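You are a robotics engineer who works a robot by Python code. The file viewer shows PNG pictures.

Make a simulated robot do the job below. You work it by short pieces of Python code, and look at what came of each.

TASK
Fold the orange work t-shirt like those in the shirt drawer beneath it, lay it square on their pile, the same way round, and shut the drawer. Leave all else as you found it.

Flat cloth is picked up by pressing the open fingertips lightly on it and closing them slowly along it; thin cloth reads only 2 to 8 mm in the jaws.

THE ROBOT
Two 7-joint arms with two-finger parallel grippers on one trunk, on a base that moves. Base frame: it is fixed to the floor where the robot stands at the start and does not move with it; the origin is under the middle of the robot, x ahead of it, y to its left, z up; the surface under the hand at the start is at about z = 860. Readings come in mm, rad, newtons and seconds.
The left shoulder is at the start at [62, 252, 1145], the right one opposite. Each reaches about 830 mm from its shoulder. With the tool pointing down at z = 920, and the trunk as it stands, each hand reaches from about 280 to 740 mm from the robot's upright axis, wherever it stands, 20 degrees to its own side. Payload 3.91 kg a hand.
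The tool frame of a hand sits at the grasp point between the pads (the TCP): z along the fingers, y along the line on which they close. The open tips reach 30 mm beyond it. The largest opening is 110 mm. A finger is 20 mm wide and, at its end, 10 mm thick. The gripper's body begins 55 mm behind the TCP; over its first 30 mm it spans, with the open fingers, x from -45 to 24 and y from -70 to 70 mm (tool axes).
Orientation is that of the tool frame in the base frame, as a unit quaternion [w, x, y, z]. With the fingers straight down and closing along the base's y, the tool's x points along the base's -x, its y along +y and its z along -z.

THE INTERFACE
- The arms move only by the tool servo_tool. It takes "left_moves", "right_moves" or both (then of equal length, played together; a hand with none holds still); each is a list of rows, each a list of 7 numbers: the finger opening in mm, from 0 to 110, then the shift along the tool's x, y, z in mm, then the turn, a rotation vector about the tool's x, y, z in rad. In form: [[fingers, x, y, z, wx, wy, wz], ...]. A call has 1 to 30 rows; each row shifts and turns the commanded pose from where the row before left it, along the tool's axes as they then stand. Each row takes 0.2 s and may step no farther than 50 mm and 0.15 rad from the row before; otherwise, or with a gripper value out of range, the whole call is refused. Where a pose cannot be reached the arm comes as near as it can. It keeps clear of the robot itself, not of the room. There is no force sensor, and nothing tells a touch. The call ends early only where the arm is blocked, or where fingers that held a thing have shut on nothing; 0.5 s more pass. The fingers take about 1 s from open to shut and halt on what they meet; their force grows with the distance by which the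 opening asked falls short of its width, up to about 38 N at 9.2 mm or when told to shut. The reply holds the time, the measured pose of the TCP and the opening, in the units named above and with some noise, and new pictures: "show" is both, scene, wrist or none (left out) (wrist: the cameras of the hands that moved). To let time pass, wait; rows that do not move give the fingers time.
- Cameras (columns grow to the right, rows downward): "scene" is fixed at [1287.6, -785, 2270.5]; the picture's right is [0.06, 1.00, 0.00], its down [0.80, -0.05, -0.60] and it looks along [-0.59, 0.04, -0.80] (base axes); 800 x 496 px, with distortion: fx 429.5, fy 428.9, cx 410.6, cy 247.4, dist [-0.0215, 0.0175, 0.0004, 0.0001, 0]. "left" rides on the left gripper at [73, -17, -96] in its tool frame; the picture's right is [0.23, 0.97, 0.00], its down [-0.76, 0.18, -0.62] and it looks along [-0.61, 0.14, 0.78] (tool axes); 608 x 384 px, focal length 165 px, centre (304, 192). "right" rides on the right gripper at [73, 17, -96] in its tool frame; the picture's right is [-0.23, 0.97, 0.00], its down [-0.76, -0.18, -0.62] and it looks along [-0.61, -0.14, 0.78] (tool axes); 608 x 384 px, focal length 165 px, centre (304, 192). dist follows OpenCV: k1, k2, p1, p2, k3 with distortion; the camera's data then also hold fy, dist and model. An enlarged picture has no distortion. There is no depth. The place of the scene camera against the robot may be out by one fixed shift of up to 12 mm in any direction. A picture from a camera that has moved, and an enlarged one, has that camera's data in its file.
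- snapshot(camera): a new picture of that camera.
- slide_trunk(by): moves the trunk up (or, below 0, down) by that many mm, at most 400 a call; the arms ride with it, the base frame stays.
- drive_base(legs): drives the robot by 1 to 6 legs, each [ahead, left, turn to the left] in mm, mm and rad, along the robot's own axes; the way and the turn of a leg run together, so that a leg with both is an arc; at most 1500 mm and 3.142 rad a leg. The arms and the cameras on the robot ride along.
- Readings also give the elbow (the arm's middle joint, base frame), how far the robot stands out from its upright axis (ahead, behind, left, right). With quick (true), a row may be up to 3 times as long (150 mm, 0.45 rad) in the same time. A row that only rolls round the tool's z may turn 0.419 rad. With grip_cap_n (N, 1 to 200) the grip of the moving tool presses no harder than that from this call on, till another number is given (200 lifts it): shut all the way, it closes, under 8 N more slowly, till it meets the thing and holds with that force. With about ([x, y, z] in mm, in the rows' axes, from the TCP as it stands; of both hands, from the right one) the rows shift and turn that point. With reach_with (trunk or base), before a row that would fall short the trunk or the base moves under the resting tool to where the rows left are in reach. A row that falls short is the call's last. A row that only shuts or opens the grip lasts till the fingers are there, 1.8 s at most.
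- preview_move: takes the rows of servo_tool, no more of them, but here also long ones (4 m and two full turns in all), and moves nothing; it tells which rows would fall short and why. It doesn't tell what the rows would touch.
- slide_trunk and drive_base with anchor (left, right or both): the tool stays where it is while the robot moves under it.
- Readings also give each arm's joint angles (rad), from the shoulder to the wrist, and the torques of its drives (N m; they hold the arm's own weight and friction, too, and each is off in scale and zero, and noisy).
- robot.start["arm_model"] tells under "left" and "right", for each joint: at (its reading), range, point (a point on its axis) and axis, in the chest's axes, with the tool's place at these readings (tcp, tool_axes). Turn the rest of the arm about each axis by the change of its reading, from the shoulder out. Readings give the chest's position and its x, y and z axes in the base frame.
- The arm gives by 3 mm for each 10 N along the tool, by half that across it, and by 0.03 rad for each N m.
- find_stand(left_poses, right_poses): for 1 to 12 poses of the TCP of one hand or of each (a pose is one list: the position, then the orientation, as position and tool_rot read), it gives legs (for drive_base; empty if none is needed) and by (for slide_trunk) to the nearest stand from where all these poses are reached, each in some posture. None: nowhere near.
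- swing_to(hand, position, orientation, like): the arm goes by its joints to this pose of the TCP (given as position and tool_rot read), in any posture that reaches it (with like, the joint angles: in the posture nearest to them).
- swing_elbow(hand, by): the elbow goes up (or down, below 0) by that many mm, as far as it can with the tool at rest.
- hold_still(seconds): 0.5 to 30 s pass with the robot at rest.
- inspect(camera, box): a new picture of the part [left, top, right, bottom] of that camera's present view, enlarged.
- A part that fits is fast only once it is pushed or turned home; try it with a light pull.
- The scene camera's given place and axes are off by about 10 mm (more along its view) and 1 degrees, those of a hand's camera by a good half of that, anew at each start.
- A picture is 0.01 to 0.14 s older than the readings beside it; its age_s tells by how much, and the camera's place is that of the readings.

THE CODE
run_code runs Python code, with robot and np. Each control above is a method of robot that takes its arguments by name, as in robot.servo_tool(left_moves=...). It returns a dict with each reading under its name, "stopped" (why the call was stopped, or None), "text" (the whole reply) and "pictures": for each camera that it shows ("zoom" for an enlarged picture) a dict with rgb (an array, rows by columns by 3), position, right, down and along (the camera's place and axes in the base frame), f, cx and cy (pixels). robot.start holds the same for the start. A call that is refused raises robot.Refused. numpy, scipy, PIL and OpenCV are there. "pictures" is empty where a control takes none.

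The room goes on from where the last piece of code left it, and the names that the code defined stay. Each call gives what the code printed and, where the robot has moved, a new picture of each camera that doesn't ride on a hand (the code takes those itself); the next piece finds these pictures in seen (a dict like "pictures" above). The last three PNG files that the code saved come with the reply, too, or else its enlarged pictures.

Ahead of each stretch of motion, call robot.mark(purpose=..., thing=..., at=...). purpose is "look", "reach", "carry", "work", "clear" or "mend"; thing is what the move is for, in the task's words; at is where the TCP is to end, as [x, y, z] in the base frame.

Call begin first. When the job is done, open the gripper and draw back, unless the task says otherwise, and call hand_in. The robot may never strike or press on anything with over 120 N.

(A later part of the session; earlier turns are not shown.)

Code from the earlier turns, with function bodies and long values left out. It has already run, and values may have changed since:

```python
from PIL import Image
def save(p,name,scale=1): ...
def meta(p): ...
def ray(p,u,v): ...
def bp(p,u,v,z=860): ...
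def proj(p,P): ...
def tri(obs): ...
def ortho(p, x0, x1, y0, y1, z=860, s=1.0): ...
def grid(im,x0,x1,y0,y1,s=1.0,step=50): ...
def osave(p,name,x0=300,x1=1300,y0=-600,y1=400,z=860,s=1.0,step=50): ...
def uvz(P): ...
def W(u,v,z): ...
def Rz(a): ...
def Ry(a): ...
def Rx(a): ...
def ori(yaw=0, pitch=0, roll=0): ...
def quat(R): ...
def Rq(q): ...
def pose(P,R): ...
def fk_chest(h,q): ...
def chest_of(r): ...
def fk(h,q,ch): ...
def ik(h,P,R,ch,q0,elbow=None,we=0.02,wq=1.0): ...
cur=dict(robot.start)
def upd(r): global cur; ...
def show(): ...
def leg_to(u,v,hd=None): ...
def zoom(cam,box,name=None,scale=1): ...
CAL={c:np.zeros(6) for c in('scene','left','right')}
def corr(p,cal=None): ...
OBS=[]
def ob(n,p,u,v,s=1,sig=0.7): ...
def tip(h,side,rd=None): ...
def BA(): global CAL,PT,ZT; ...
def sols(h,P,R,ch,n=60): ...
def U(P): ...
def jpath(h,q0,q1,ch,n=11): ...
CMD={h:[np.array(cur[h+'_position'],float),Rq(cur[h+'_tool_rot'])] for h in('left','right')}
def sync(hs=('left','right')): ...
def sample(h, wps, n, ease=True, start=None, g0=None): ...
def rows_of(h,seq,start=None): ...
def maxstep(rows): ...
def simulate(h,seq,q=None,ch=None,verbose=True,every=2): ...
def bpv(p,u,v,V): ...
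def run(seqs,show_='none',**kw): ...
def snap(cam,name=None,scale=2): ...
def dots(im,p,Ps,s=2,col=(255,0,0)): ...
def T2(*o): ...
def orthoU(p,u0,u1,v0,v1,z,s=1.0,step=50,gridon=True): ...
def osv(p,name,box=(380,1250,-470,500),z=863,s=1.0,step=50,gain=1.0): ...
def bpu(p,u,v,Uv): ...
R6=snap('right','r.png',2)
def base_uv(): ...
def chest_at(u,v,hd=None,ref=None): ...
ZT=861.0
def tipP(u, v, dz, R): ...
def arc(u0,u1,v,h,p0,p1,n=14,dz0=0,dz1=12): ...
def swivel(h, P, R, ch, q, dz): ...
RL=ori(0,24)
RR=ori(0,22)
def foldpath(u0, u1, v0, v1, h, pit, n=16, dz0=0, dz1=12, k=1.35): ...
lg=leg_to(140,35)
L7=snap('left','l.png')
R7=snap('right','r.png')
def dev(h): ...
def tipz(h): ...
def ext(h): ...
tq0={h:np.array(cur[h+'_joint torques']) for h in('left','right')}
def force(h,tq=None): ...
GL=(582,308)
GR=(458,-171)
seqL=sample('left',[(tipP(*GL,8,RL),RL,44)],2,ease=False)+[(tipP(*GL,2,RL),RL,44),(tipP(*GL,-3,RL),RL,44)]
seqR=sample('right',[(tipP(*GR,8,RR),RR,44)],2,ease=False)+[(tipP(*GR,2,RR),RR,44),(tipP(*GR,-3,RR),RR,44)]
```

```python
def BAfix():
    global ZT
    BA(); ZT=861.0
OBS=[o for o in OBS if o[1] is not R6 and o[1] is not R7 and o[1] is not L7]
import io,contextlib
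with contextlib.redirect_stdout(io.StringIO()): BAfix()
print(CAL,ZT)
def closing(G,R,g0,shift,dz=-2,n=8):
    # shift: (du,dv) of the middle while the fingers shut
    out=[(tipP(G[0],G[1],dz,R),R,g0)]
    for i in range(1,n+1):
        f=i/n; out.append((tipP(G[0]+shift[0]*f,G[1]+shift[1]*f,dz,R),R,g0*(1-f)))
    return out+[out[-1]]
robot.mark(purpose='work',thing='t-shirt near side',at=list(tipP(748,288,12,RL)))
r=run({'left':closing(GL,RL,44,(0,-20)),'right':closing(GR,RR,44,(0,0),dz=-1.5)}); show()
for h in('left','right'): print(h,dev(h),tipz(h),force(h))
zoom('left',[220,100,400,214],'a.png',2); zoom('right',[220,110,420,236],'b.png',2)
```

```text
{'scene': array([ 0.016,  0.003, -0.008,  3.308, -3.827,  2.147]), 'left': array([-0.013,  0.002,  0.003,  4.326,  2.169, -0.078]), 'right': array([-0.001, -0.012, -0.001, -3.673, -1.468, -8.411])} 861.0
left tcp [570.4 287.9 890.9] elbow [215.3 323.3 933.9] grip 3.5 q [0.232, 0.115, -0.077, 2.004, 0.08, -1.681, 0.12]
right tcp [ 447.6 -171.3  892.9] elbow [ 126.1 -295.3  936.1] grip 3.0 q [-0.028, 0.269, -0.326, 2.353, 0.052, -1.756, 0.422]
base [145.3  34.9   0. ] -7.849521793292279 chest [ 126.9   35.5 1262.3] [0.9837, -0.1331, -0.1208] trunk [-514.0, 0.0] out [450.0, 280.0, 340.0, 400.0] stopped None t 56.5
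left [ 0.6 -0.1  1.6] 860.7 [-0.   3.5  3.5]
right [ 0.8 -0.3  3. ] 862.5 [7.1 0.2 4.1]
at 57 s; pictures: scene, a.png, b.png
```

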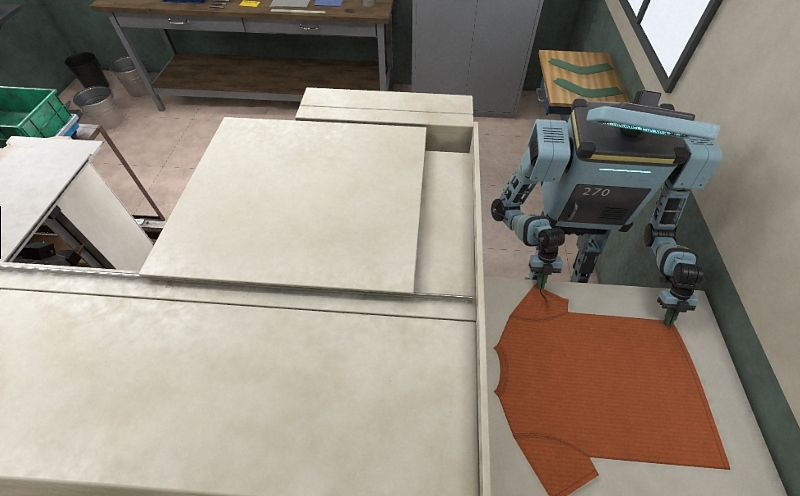

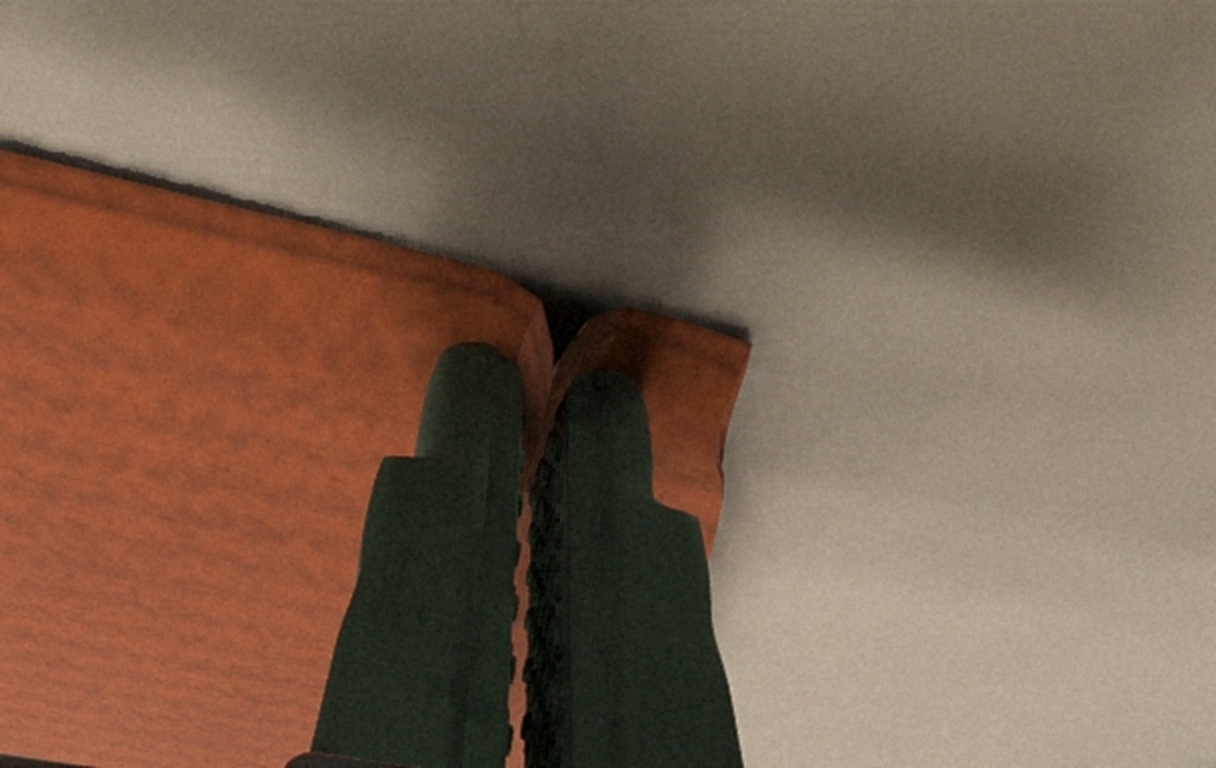

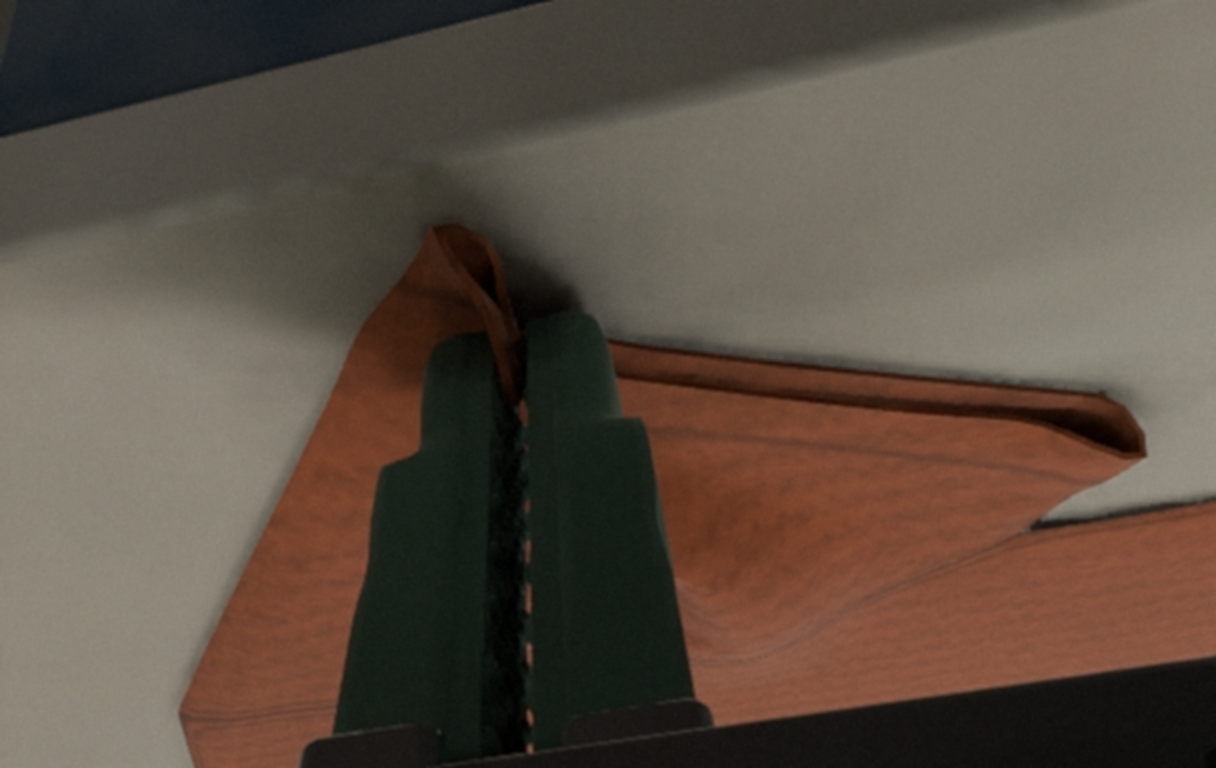

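```python
sR=foldpath(458,848,-171,-171,160,(22,45,38),n=22,dz0=0,dz1=22); sL=foldpath(582,740,288,288,62,(24,28,22),n=22,dz0=0,dz1=20)
print(maxstep(rows_of('left',sL)),maxstep(rows_of('right',sR)),robot.preview_move(left_moves=rows_of('left',sL),right_moves=rows_of('right',sR))['text'])
r=run({'left':sL,'right':sR}); show()
def look(name='o.png',box=(380,1250,-470,500),s=1.1,z=866):
    p=zoom('scene',[470,270,760,496]); im=orthoU(p,*box,z,s); Image.fromarray(np.clip(im*1.25,0,255).astype(np.uint8)).save(name); return p
ZS8=look()
L8=snap('left','l.png'); R8=snap('right','r.png')
```

```text
(10.8, 0.013) (25.5, 0.048) every row is in reach
left tcp [729.1 288.2 911.7] elbow [ 362.1  310.2 1002.7] grip 3.5 q [0.724, 0.08, -0.096, 1.349, 0.098, -1.56, 0.082]
right tcp [ 829.  -170.7  911.2] elbow [ 407.4 -224.6 1051.9] grip 3.0 q [0.935, 0.045, -0.297, 0.909, 0.099, -1.04, 0.23]
base [145.3  34.9   0. ] -7.849521793292279 chest [ 127.3   35.4 1262.3] [0.9837, -0.133, -0.1212] trunk [-514.0, 0.0] out [710.0, 280.0, 330.0, 320.0] stopped None t 61.5
at 62 s; pictures: scene, o.png, l.png, r.png
```

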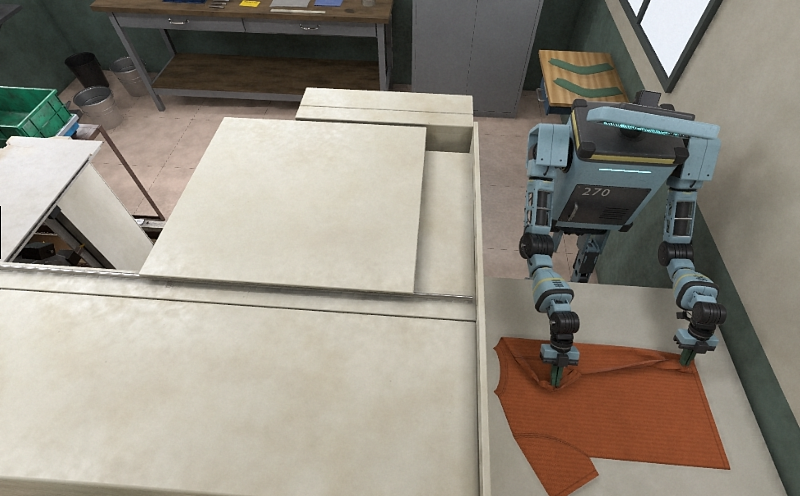

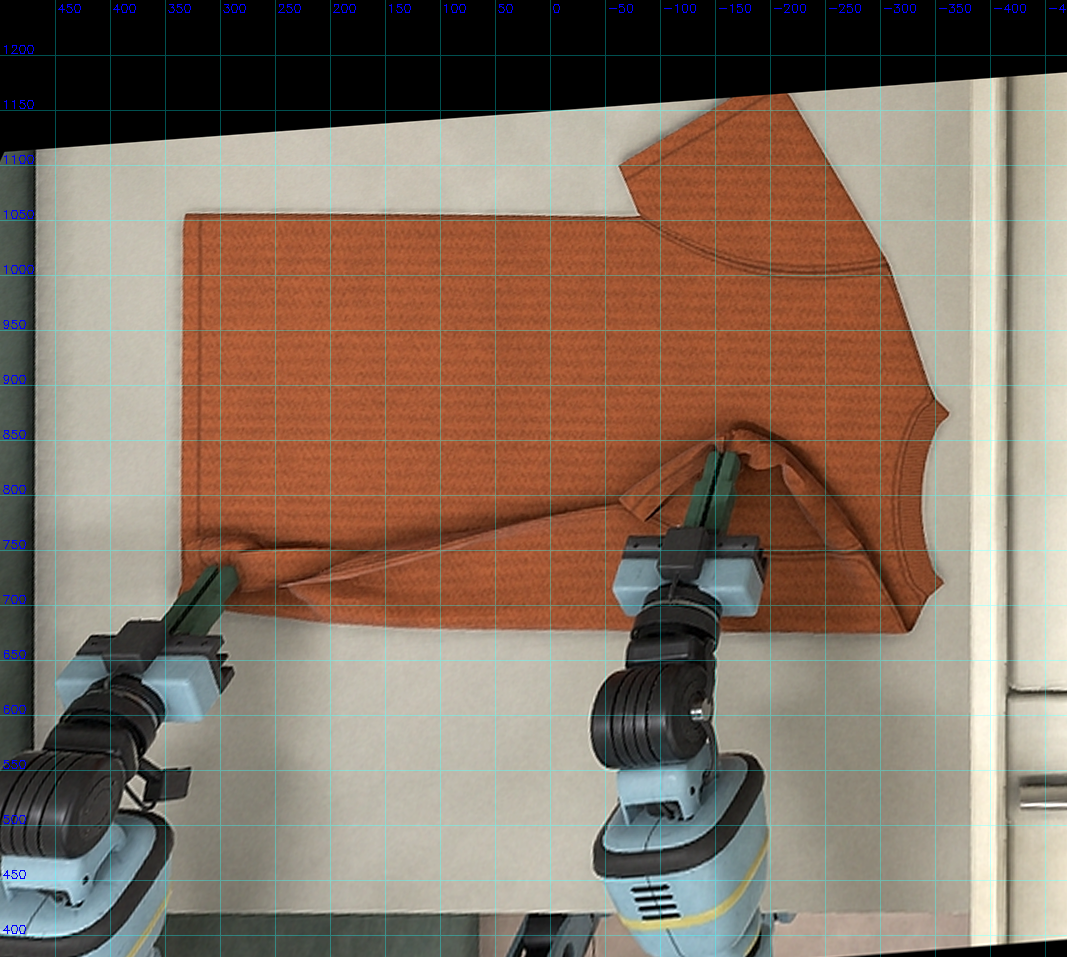

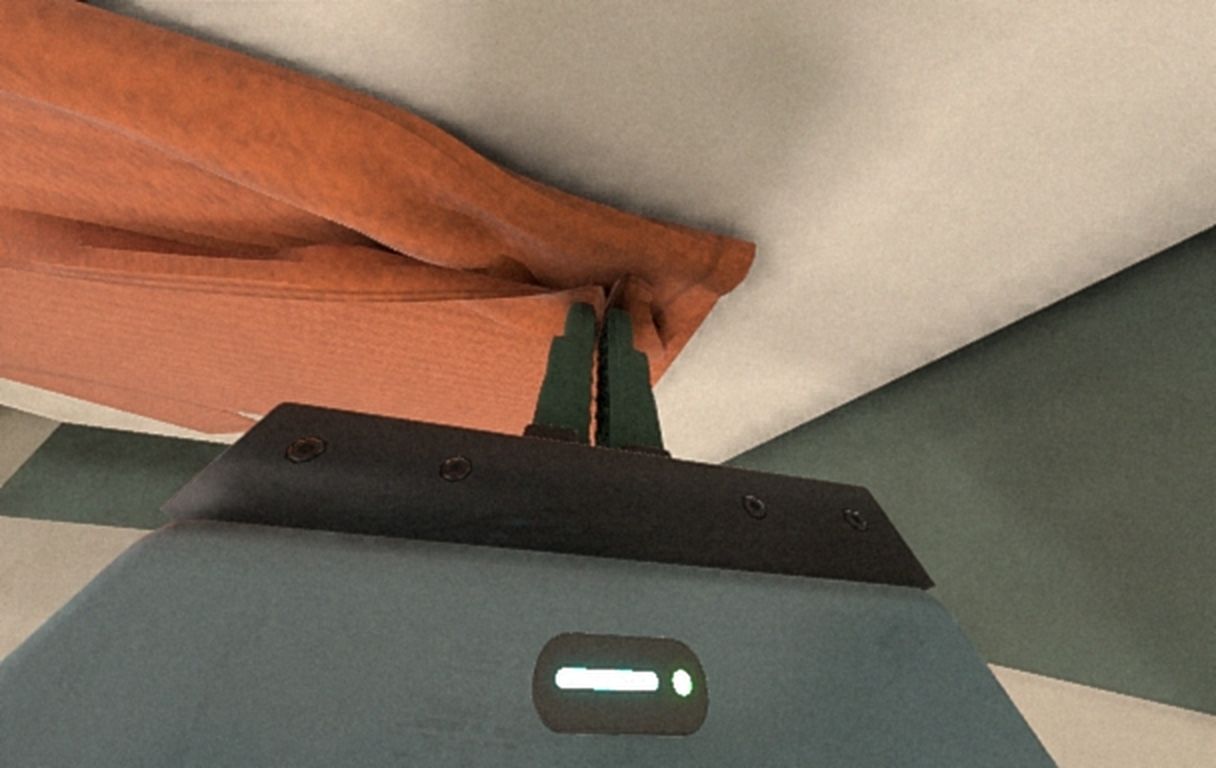

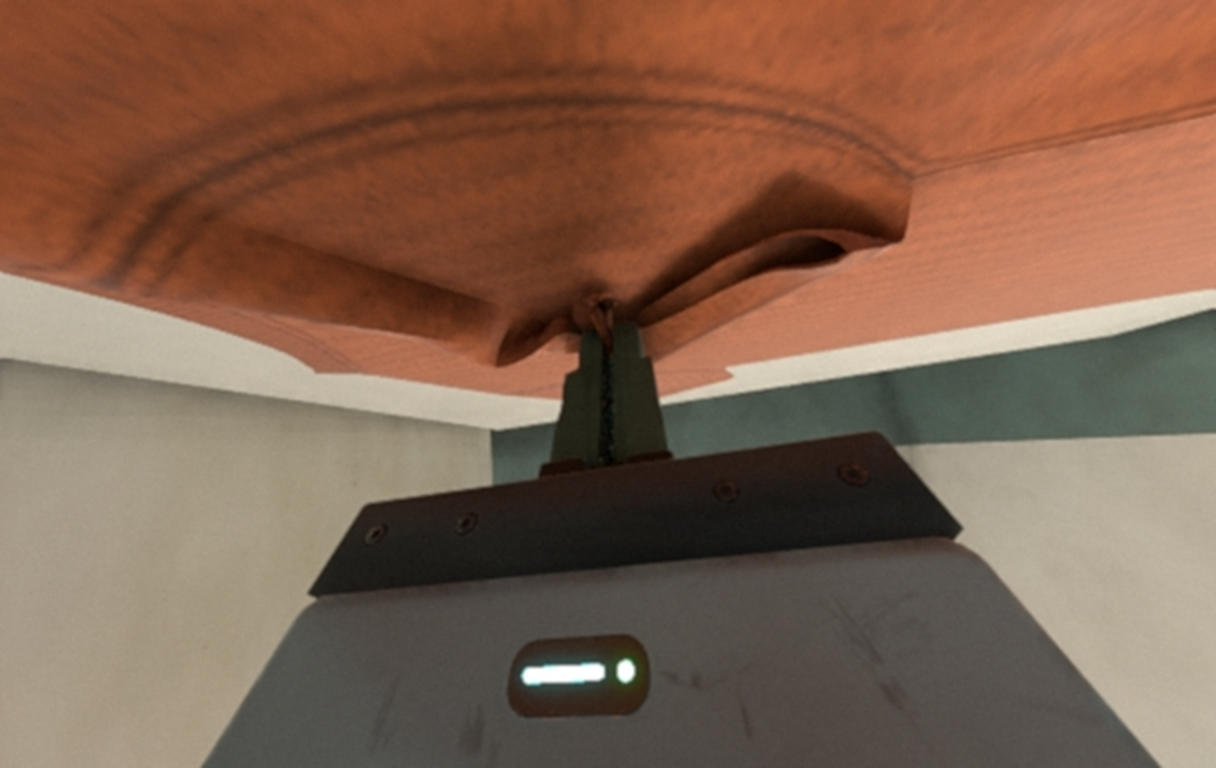

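```python
zoom('scene',[590,320,720,401],'a.png',1.5); zoom('scene',[490,325,620,406],'b.png',1.5); ZL8=zoom('left',[120,40,400,216],'c.png',2)
print([uvz(bp(corr(L8),u/2,v/2,865)) for u,v in[(80,0),(250,58),(400,108),(520,175),(650,218),(755,243),(720,297)]])
```

```text
[array([679. , 144.5, 865. ]), array([681.2, 179.8, 865. ]), array([683.1, 216.7, 865. ]), array([693.2, 250.6, 865. ]), array([696.2, 296.3, 865. ]), array([695.3, 336.9, 865. ]), array([723.9, 338.5, 865. ])]
at 62 s; pictures: a.png, b.png, c.png
```

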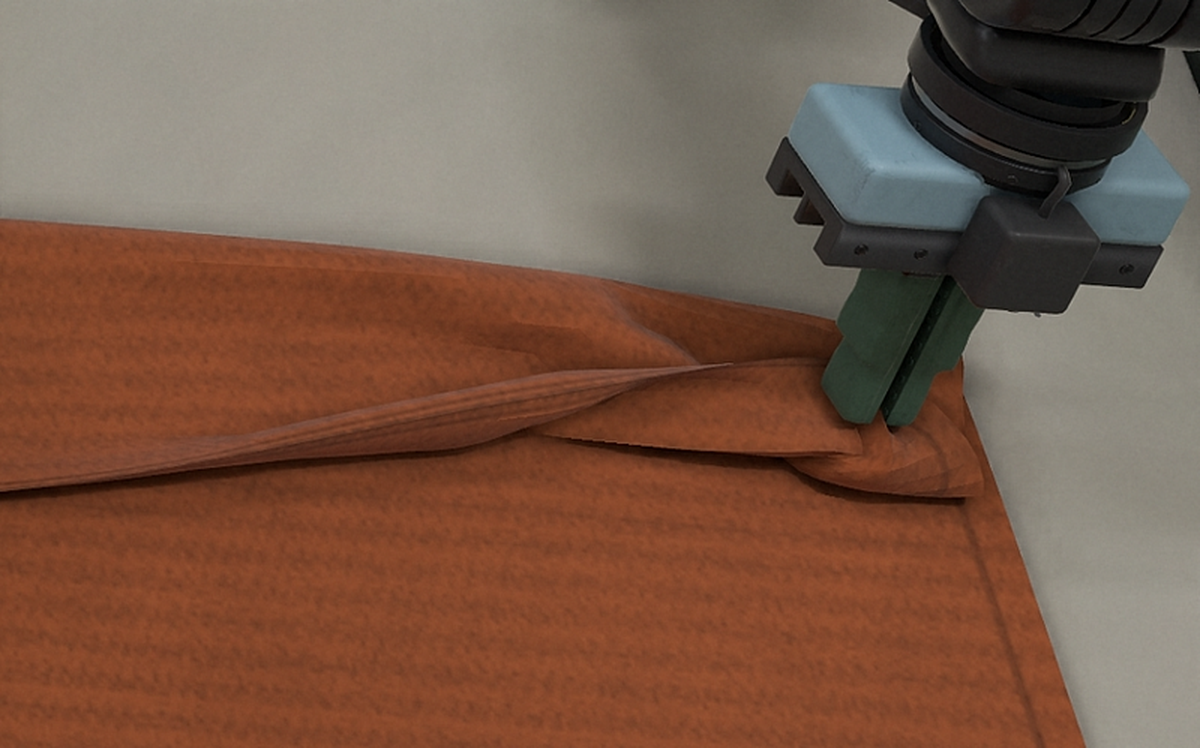

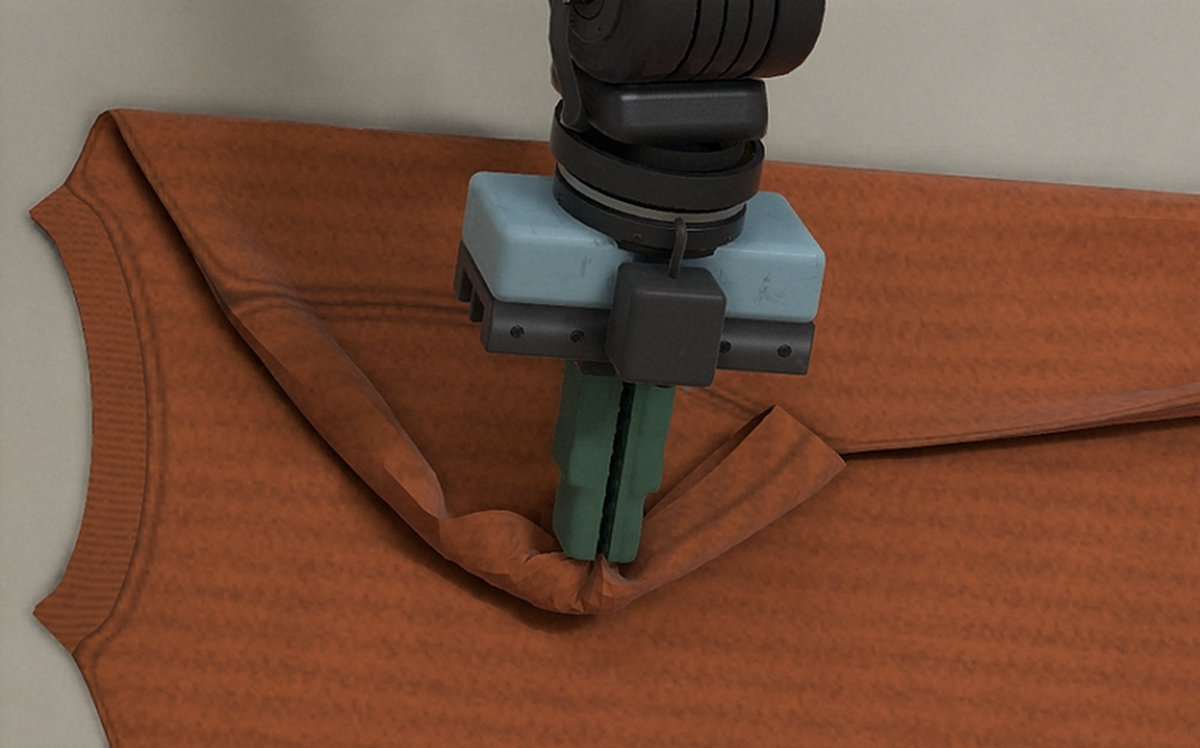

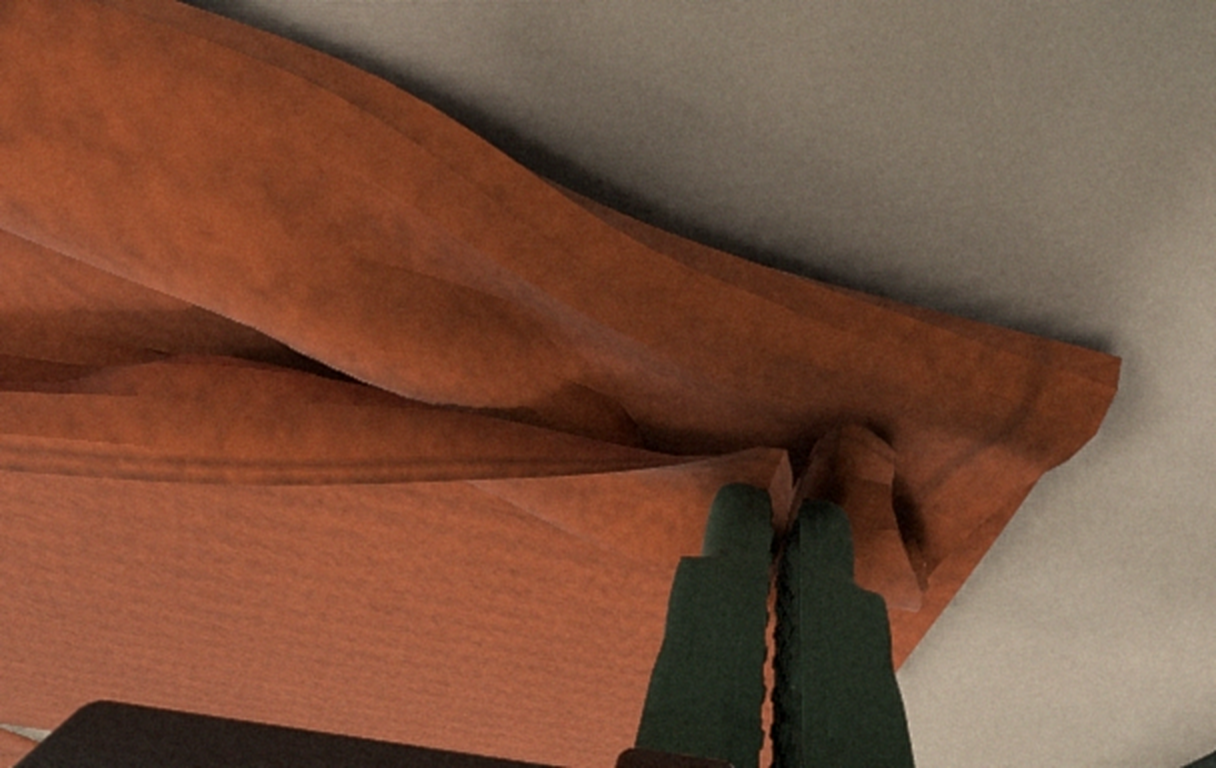

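```python
robot.mark(purpose='mend',thing='t-shirt near hem corner',at=list(tipP(706,290,48,ori(0,12))))
Ra=ori(0,26); Rb=ori(0,14)
seq=sample('left',[(tipP(700,289,58,Ra),Ra,0),(tipP(652,290,62,Ra),Ra,0)],6,g0=0)
seq+=sample('left',[(tipP(680,290,58,ori(0,20)),ori(0,20),0),(tipP(706,290,42,Rb),Rb,0)],5,start=seq[-1][:2],g0=0)
o=simulate('left',seq,every=3)
r=run({'left':seq}); show()
ZS9=zoom('scene',[590,320,720,401],'a.png',1.5); L9=snap('left','l.png')
```

```text
2 [690.3 288.9 948.2] elb [332.6 315.9 982.6] [ 0.62  0.1  -0.09  1.64  0.1  -1.68  0.1 ] 0.0 0.0
5 [638.8 290.  953. ] elb [294.9 320.6 961.5] [ 0.49  0.11 -0.07  1.87  0.1  -1.77  0.11] 0.0 0.0
8 [677.  290.  947.4] elb [342.  315.6 989. ] [ 0.65  0.1  -0.08  1.61  0.11 -1.81  0.09] 0.0 0.0
10 [698.7 290.  933.8] elb [ 365.7  312.2 1007.2] [ 0.74  0.09 -0.09  1.42  0.12 -1.79  0.08] 0.0 0.0
left tcp [699.8 289.8 933.4] elbow [ 367.   312.7 1008. ] grip 3.5 q [0.745, 0.087, -0.093, 1.415, 0.119, -1.791, 0.086]
right tcp [ 829.  -170.9  911.1] elbow [ 407.4 -224.6 1051.9] grip 3.0 q [0.935, 0.045, -0.297, 0.911, 0.099, -1.04, 0.23]
base [145.3  34.9   0. ] -7.849521793292279 chest [ 127.5   35.5 1262.2] [0.9836, -0.133, -0.1215] trunk [-514.0, 0.0] out [710.0, 280.0, 330.0, 320.0] stopped None t 64.6
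at 66 s; pictures: scene, a.png, l.png
```

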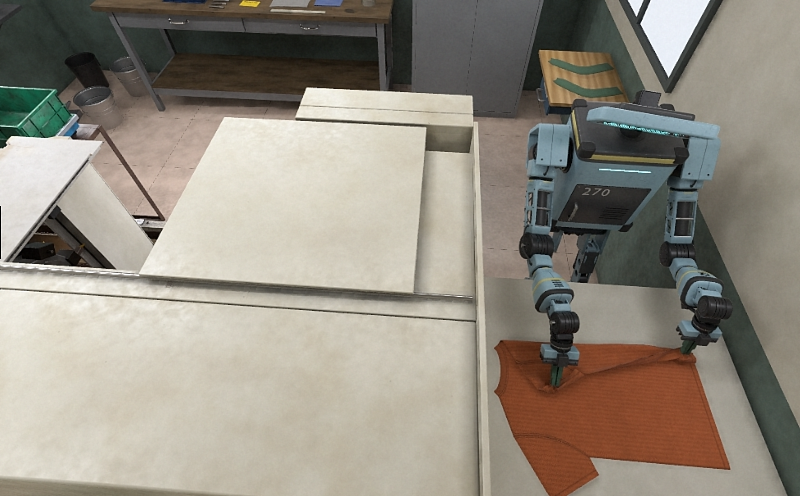

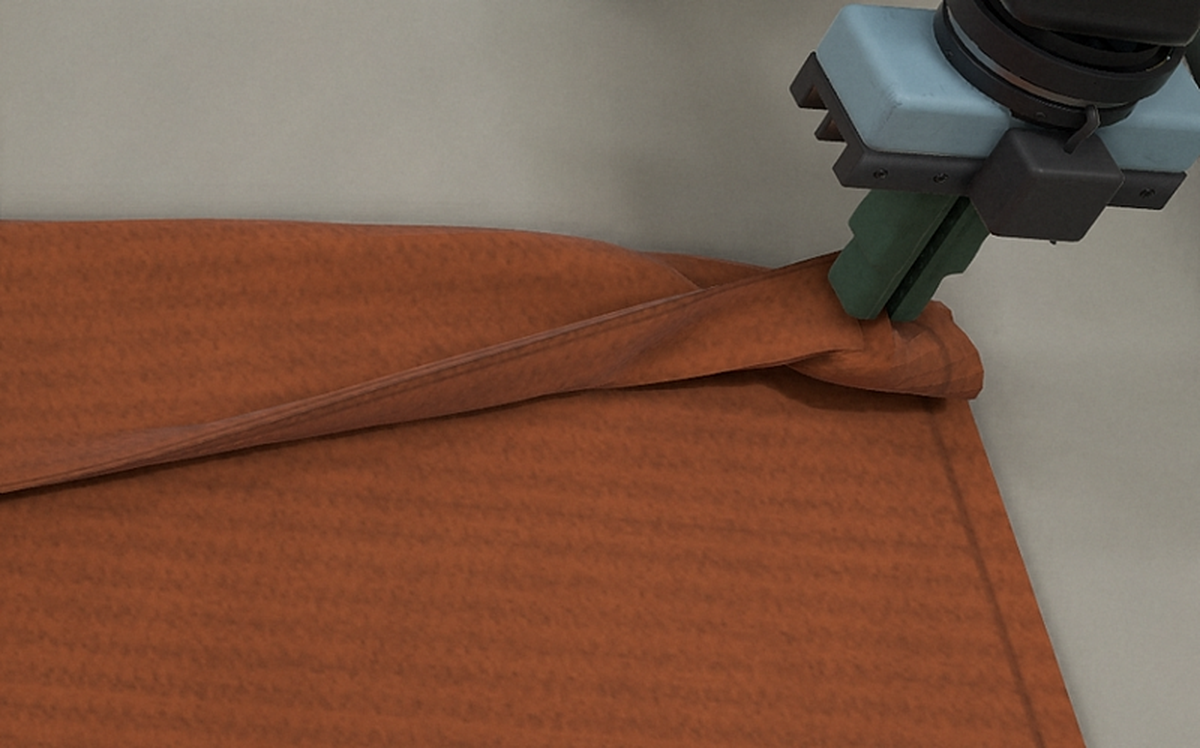

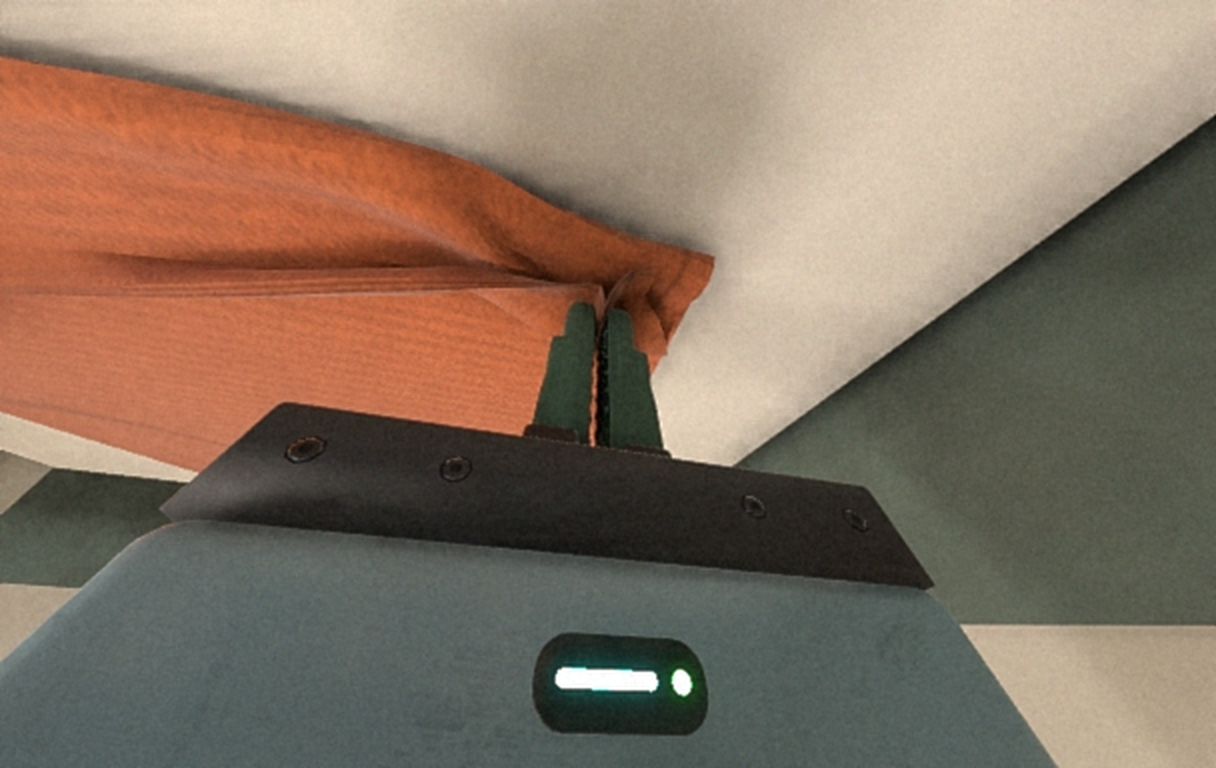

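```python
print([uvz(bp(corr(L9),u/2,v/2,867)) for u,v in[(0,57),(220,98),(450,155),(560,208),(640,240),(714,258),(700,298)]])
ZS9=look()
```

```text
[array([674.4,  74.5, 867. ]), array([669.1, 142.4, 867. ]), array([667.8, 220.5, 867. ]), array([677.1, 264.1, 867. ]), array([682.3, 301.3, 867. ]), array([682.1, 337.5, 867. ]), array([705. , 341.2, 867. ])]
at 70 s; pictures: o.png
```

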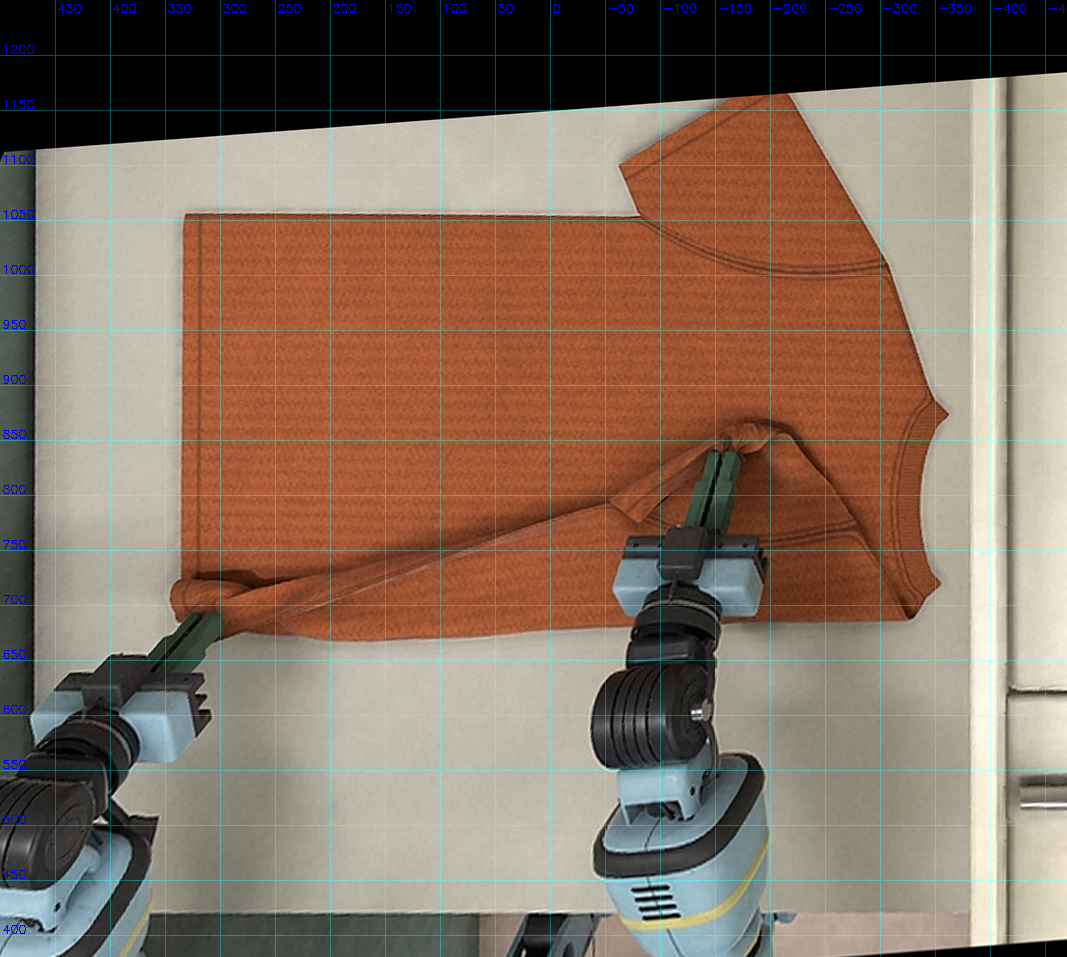

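```python
robot.mark(purpose='mend',thing='t-shirt near sleeve',at=list(tipP(812,-171,28,ori(0,22))))
def wp(u,v,dz,pit,g=0,yaw=0,roll=0):
    R=ori(yaw,pit,roll); return (tipP(u,v,dz,R),R,g)
seq=sample('right',[wp(750,-173,120,42),wp(652,-175,152,45)],10,g0=0)
seq+=sample('right',[wp(735,-174,112,34),wp(812,-172,28,20)],10,start=seq[-1][:2],g0=0)
o=simulate('right',seq,every=4); print(maxstep(rows_of('right',seq)))
r=run({'right':seq}); show()
ZS10=look(); zoom('scene',[490,325,620,406],'b.png',1.5)
```

```text
3 [ 767.4 -172.2  983.4] elb [ 367.5 -247.3 1011.4] [ 0.76  0.11 -0.28  1.46  0.1  -1.37  0.27] 0.0 0.0
7 [ 670.2 -174.2 1031.2] elb [ 315.1 -266.2  975.8] [ 0.57  0.17 -0.27  1.97  0.08 -1.62  0.31] 0.0 0.0
11 [ 663.8 -174.7 1028.7] elb [ 317.2 -265.4  976.9] [ 0.58  0.17 -0.27  1.97  0.09 -1.67  0.31] 0.0 0.0
15 [ 747.1 -173.4  980.8] elb [ 379.3 -243.9 1022.1] [ 0.81  0.1  -0.27  1.44  0.15 -1.58  0.25] 0.0 0.0
19 [ 801.7 -172.   919.6] elb [ 431.6 -217.6 1086.2] [ 1.06  0.02 -0.27  0.79  0.17 -1.36  0.17] 0.0 0.0
(28.5, 0.054)
left tcp [699.7 290.  933.5] elbow [ 366.9  312.9 1007. ] grip 3.5 q [0.747, 0.089, -0.093, 1.421, 0.119, -1.792, 0.087]
right tcp [ 802.1 -172.1  919.6] elbow [ 431.8 -219.3 1085.8] grip 3.0 q [1.061, 0.028, -0.283, 0.792, 0.182, -1.36, 0.176]
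base [145.3  34.9   0. ] -7.849521793292279 chest [ 128.    35.3 1262. ] [0.9834, -0.133, -0.1237] trunk [-514.0, 0.0] out [680.0, 280.0, 330.0, 310.0] stopped None t 74.9
at 75 s; pictures: scene, o.png, b.png
```

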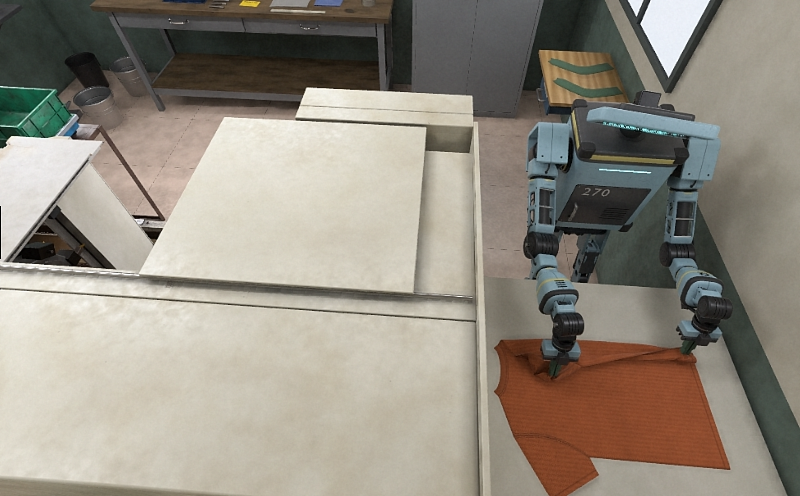

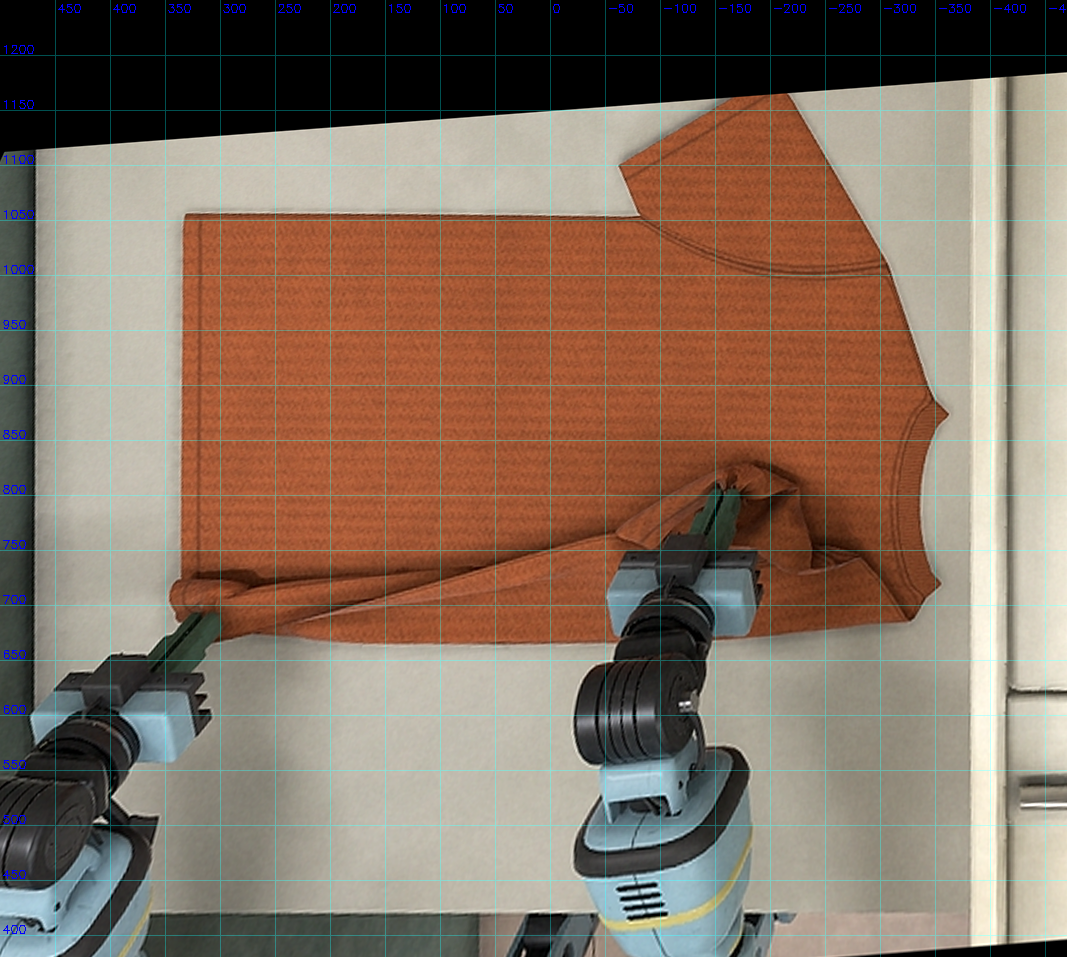

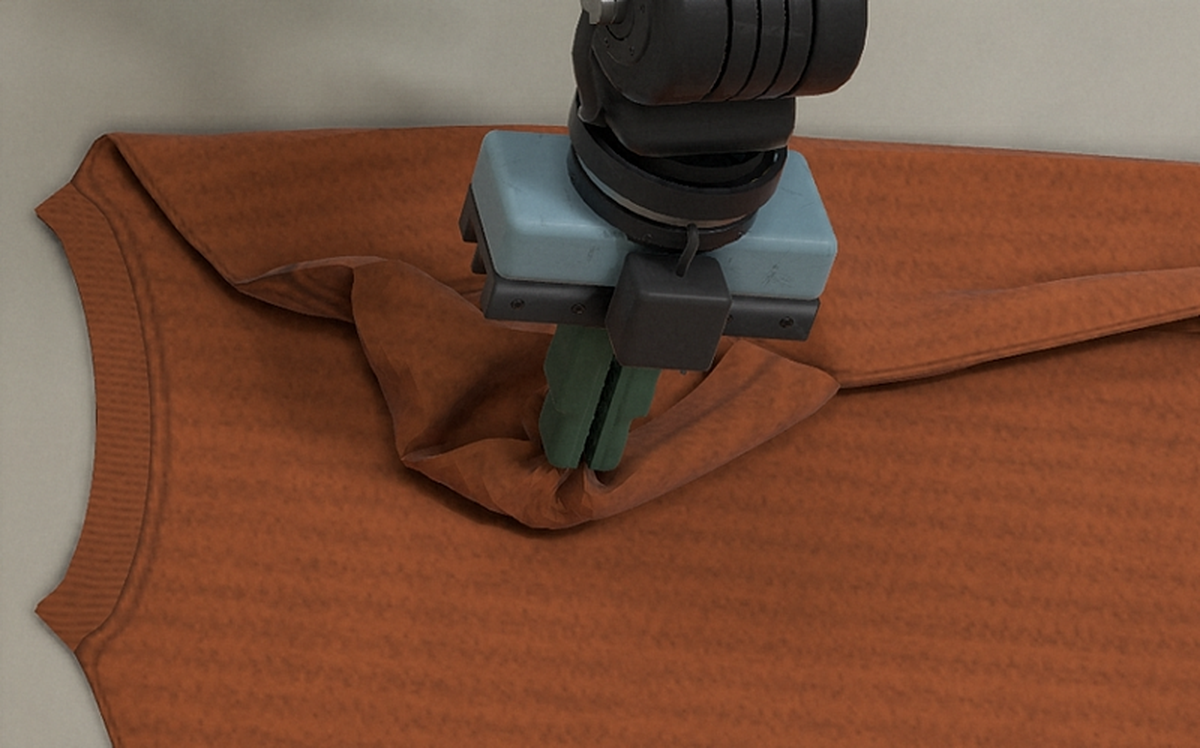

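```python
robot.mark(purpose='clear',thing='t-shirt near side',at=list(tipP(725,305,60,ori(0,20))))
sL=[wp(712,290,38,13),wp(717,290,33,12),wp(718,296,32,12,14),wp(719,303,32,12,28),wp(721,307,34,12,38),wp(724,307,50,16,40),wp(726,307,68,22,40)]
sR=[wp(820,-169,26,20),wp(827,-167,24,20),wp(828,-167,24,20,14),wp(829,-167,24,20,28),wp(831,-167,26,21,38),wp(832,-167,46,24,40),wp(828,-167,66,28,40)]
print(robot.preview_move(left_moves=rows_of('left',sL),right_moves=rows_of('right',sR))['text'])
r=run({'left':sL,'right':sR}); show()
import time; time.sleep(2)
ZS11=look(); zoom('scene',[490,325,620,406],'b.png',1.5); zoom('scene',[590,320,720,401],'a.png',1.5)
```

```text
every row is in reach
left tcp [715.1 307.4 959.7] elbow [ 364.6  323.6 1006. ] grip 40.9 q [0.737, 0.119, -0.068, 1.496, 0.133, -1.716, 0.065]
right tcp [ 814.2 -167.1  957.1] elbow [ 426.3 -223.1 1076. ] grip 40.7 q [1.028, 0.04, -0.284, 0.953, 0.157, -1.347, 0.206]
base [145.3  34.9   0. ] -7.849521793292279 chest [ 127.7   35.3 1262. ] [0.9834, -0.133, -0.1235] trunk [-514.0, 0.0] out [700.0, 280.0, 340.0, 320.0] stopped None t 77.0
at 77 s; pictures: scene, o.png, b.png, a.png
```

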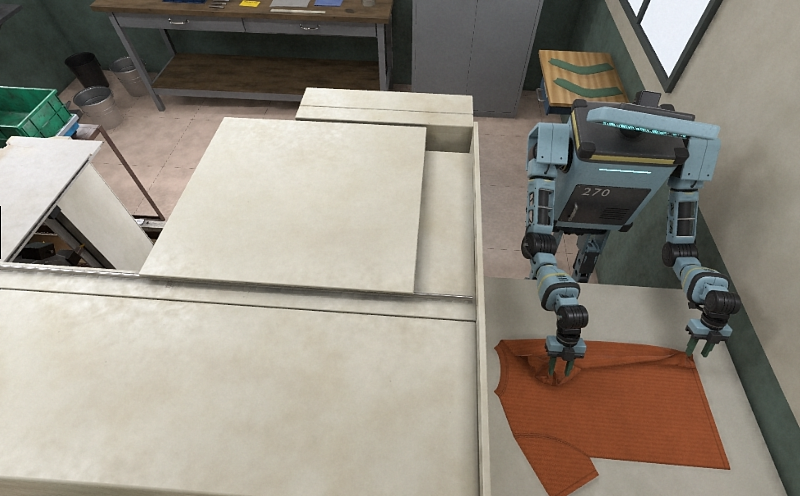

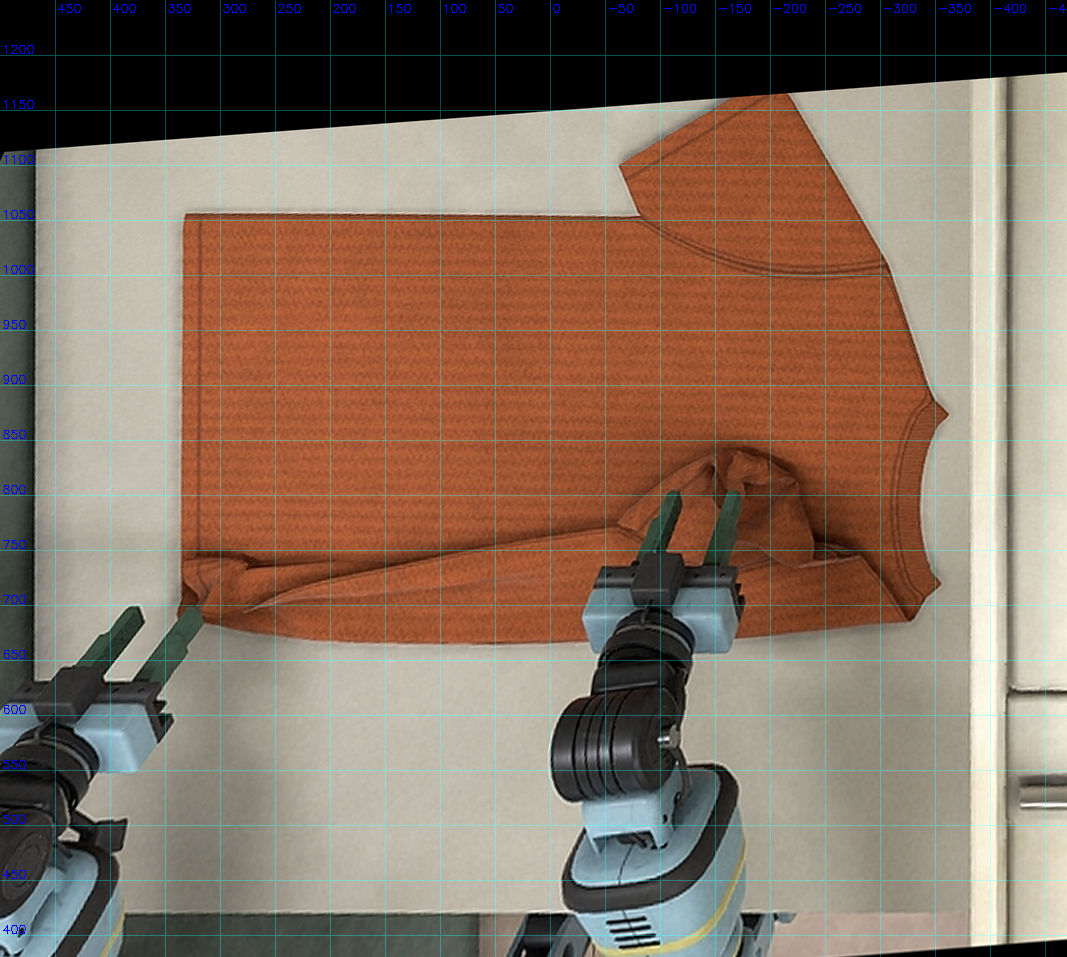

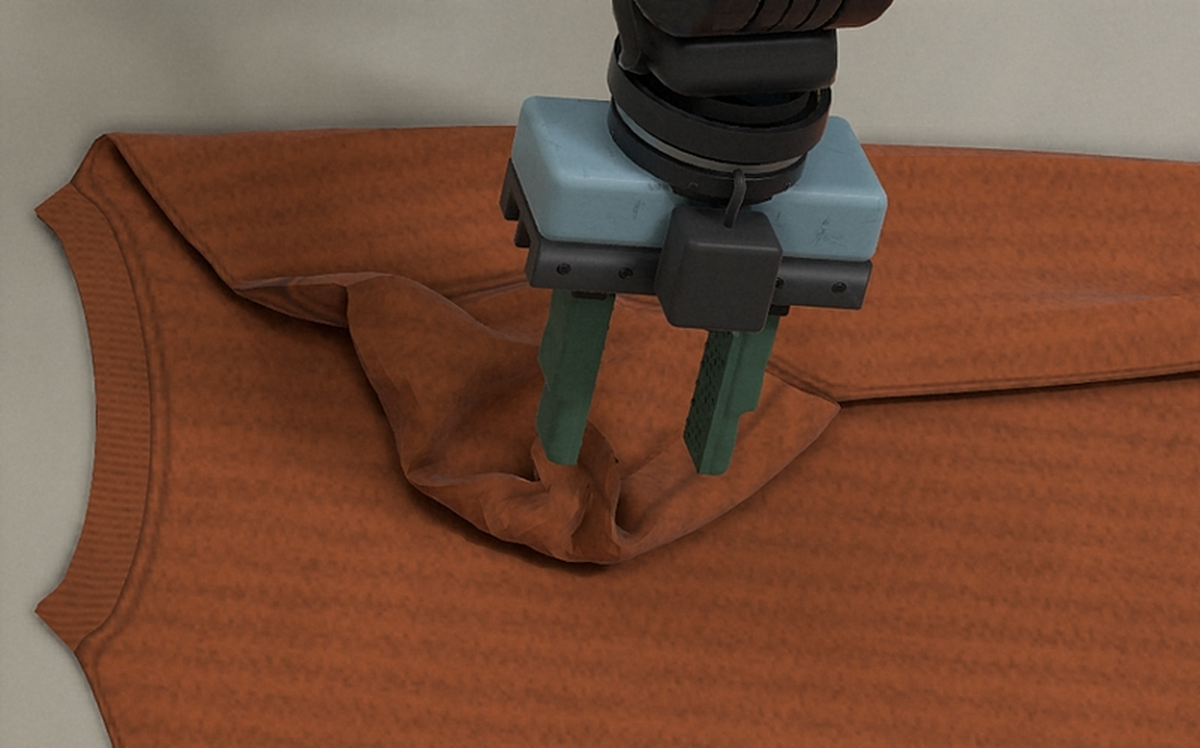

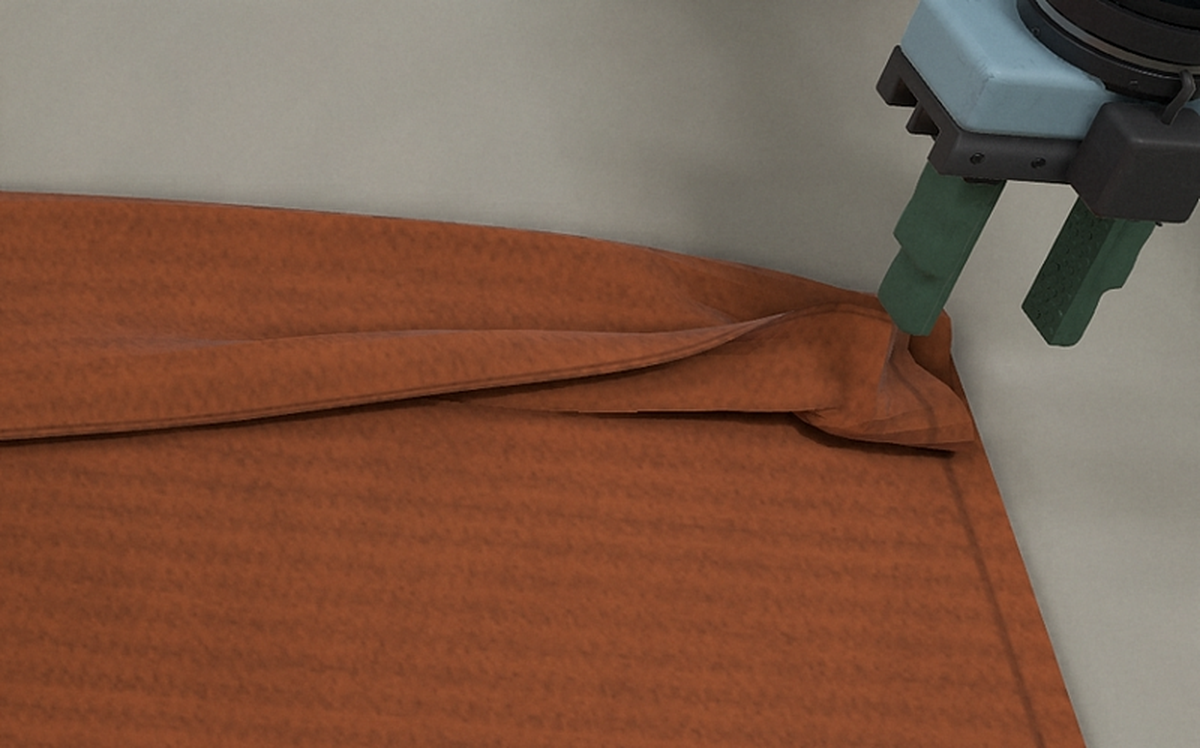

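```python
L11=snap('left'); R11=snap('right')
ZL11=zoom('left',[130,50,400,220],'a.png',2); ZR11=zoom('right',[170,30,470,220],'b.png',2)
ZS11b=zoom('scene',[520,350,600,400],'c.png',1.5)
```

```text
at 77 s; pictures: a.png, b.png, c.png
```

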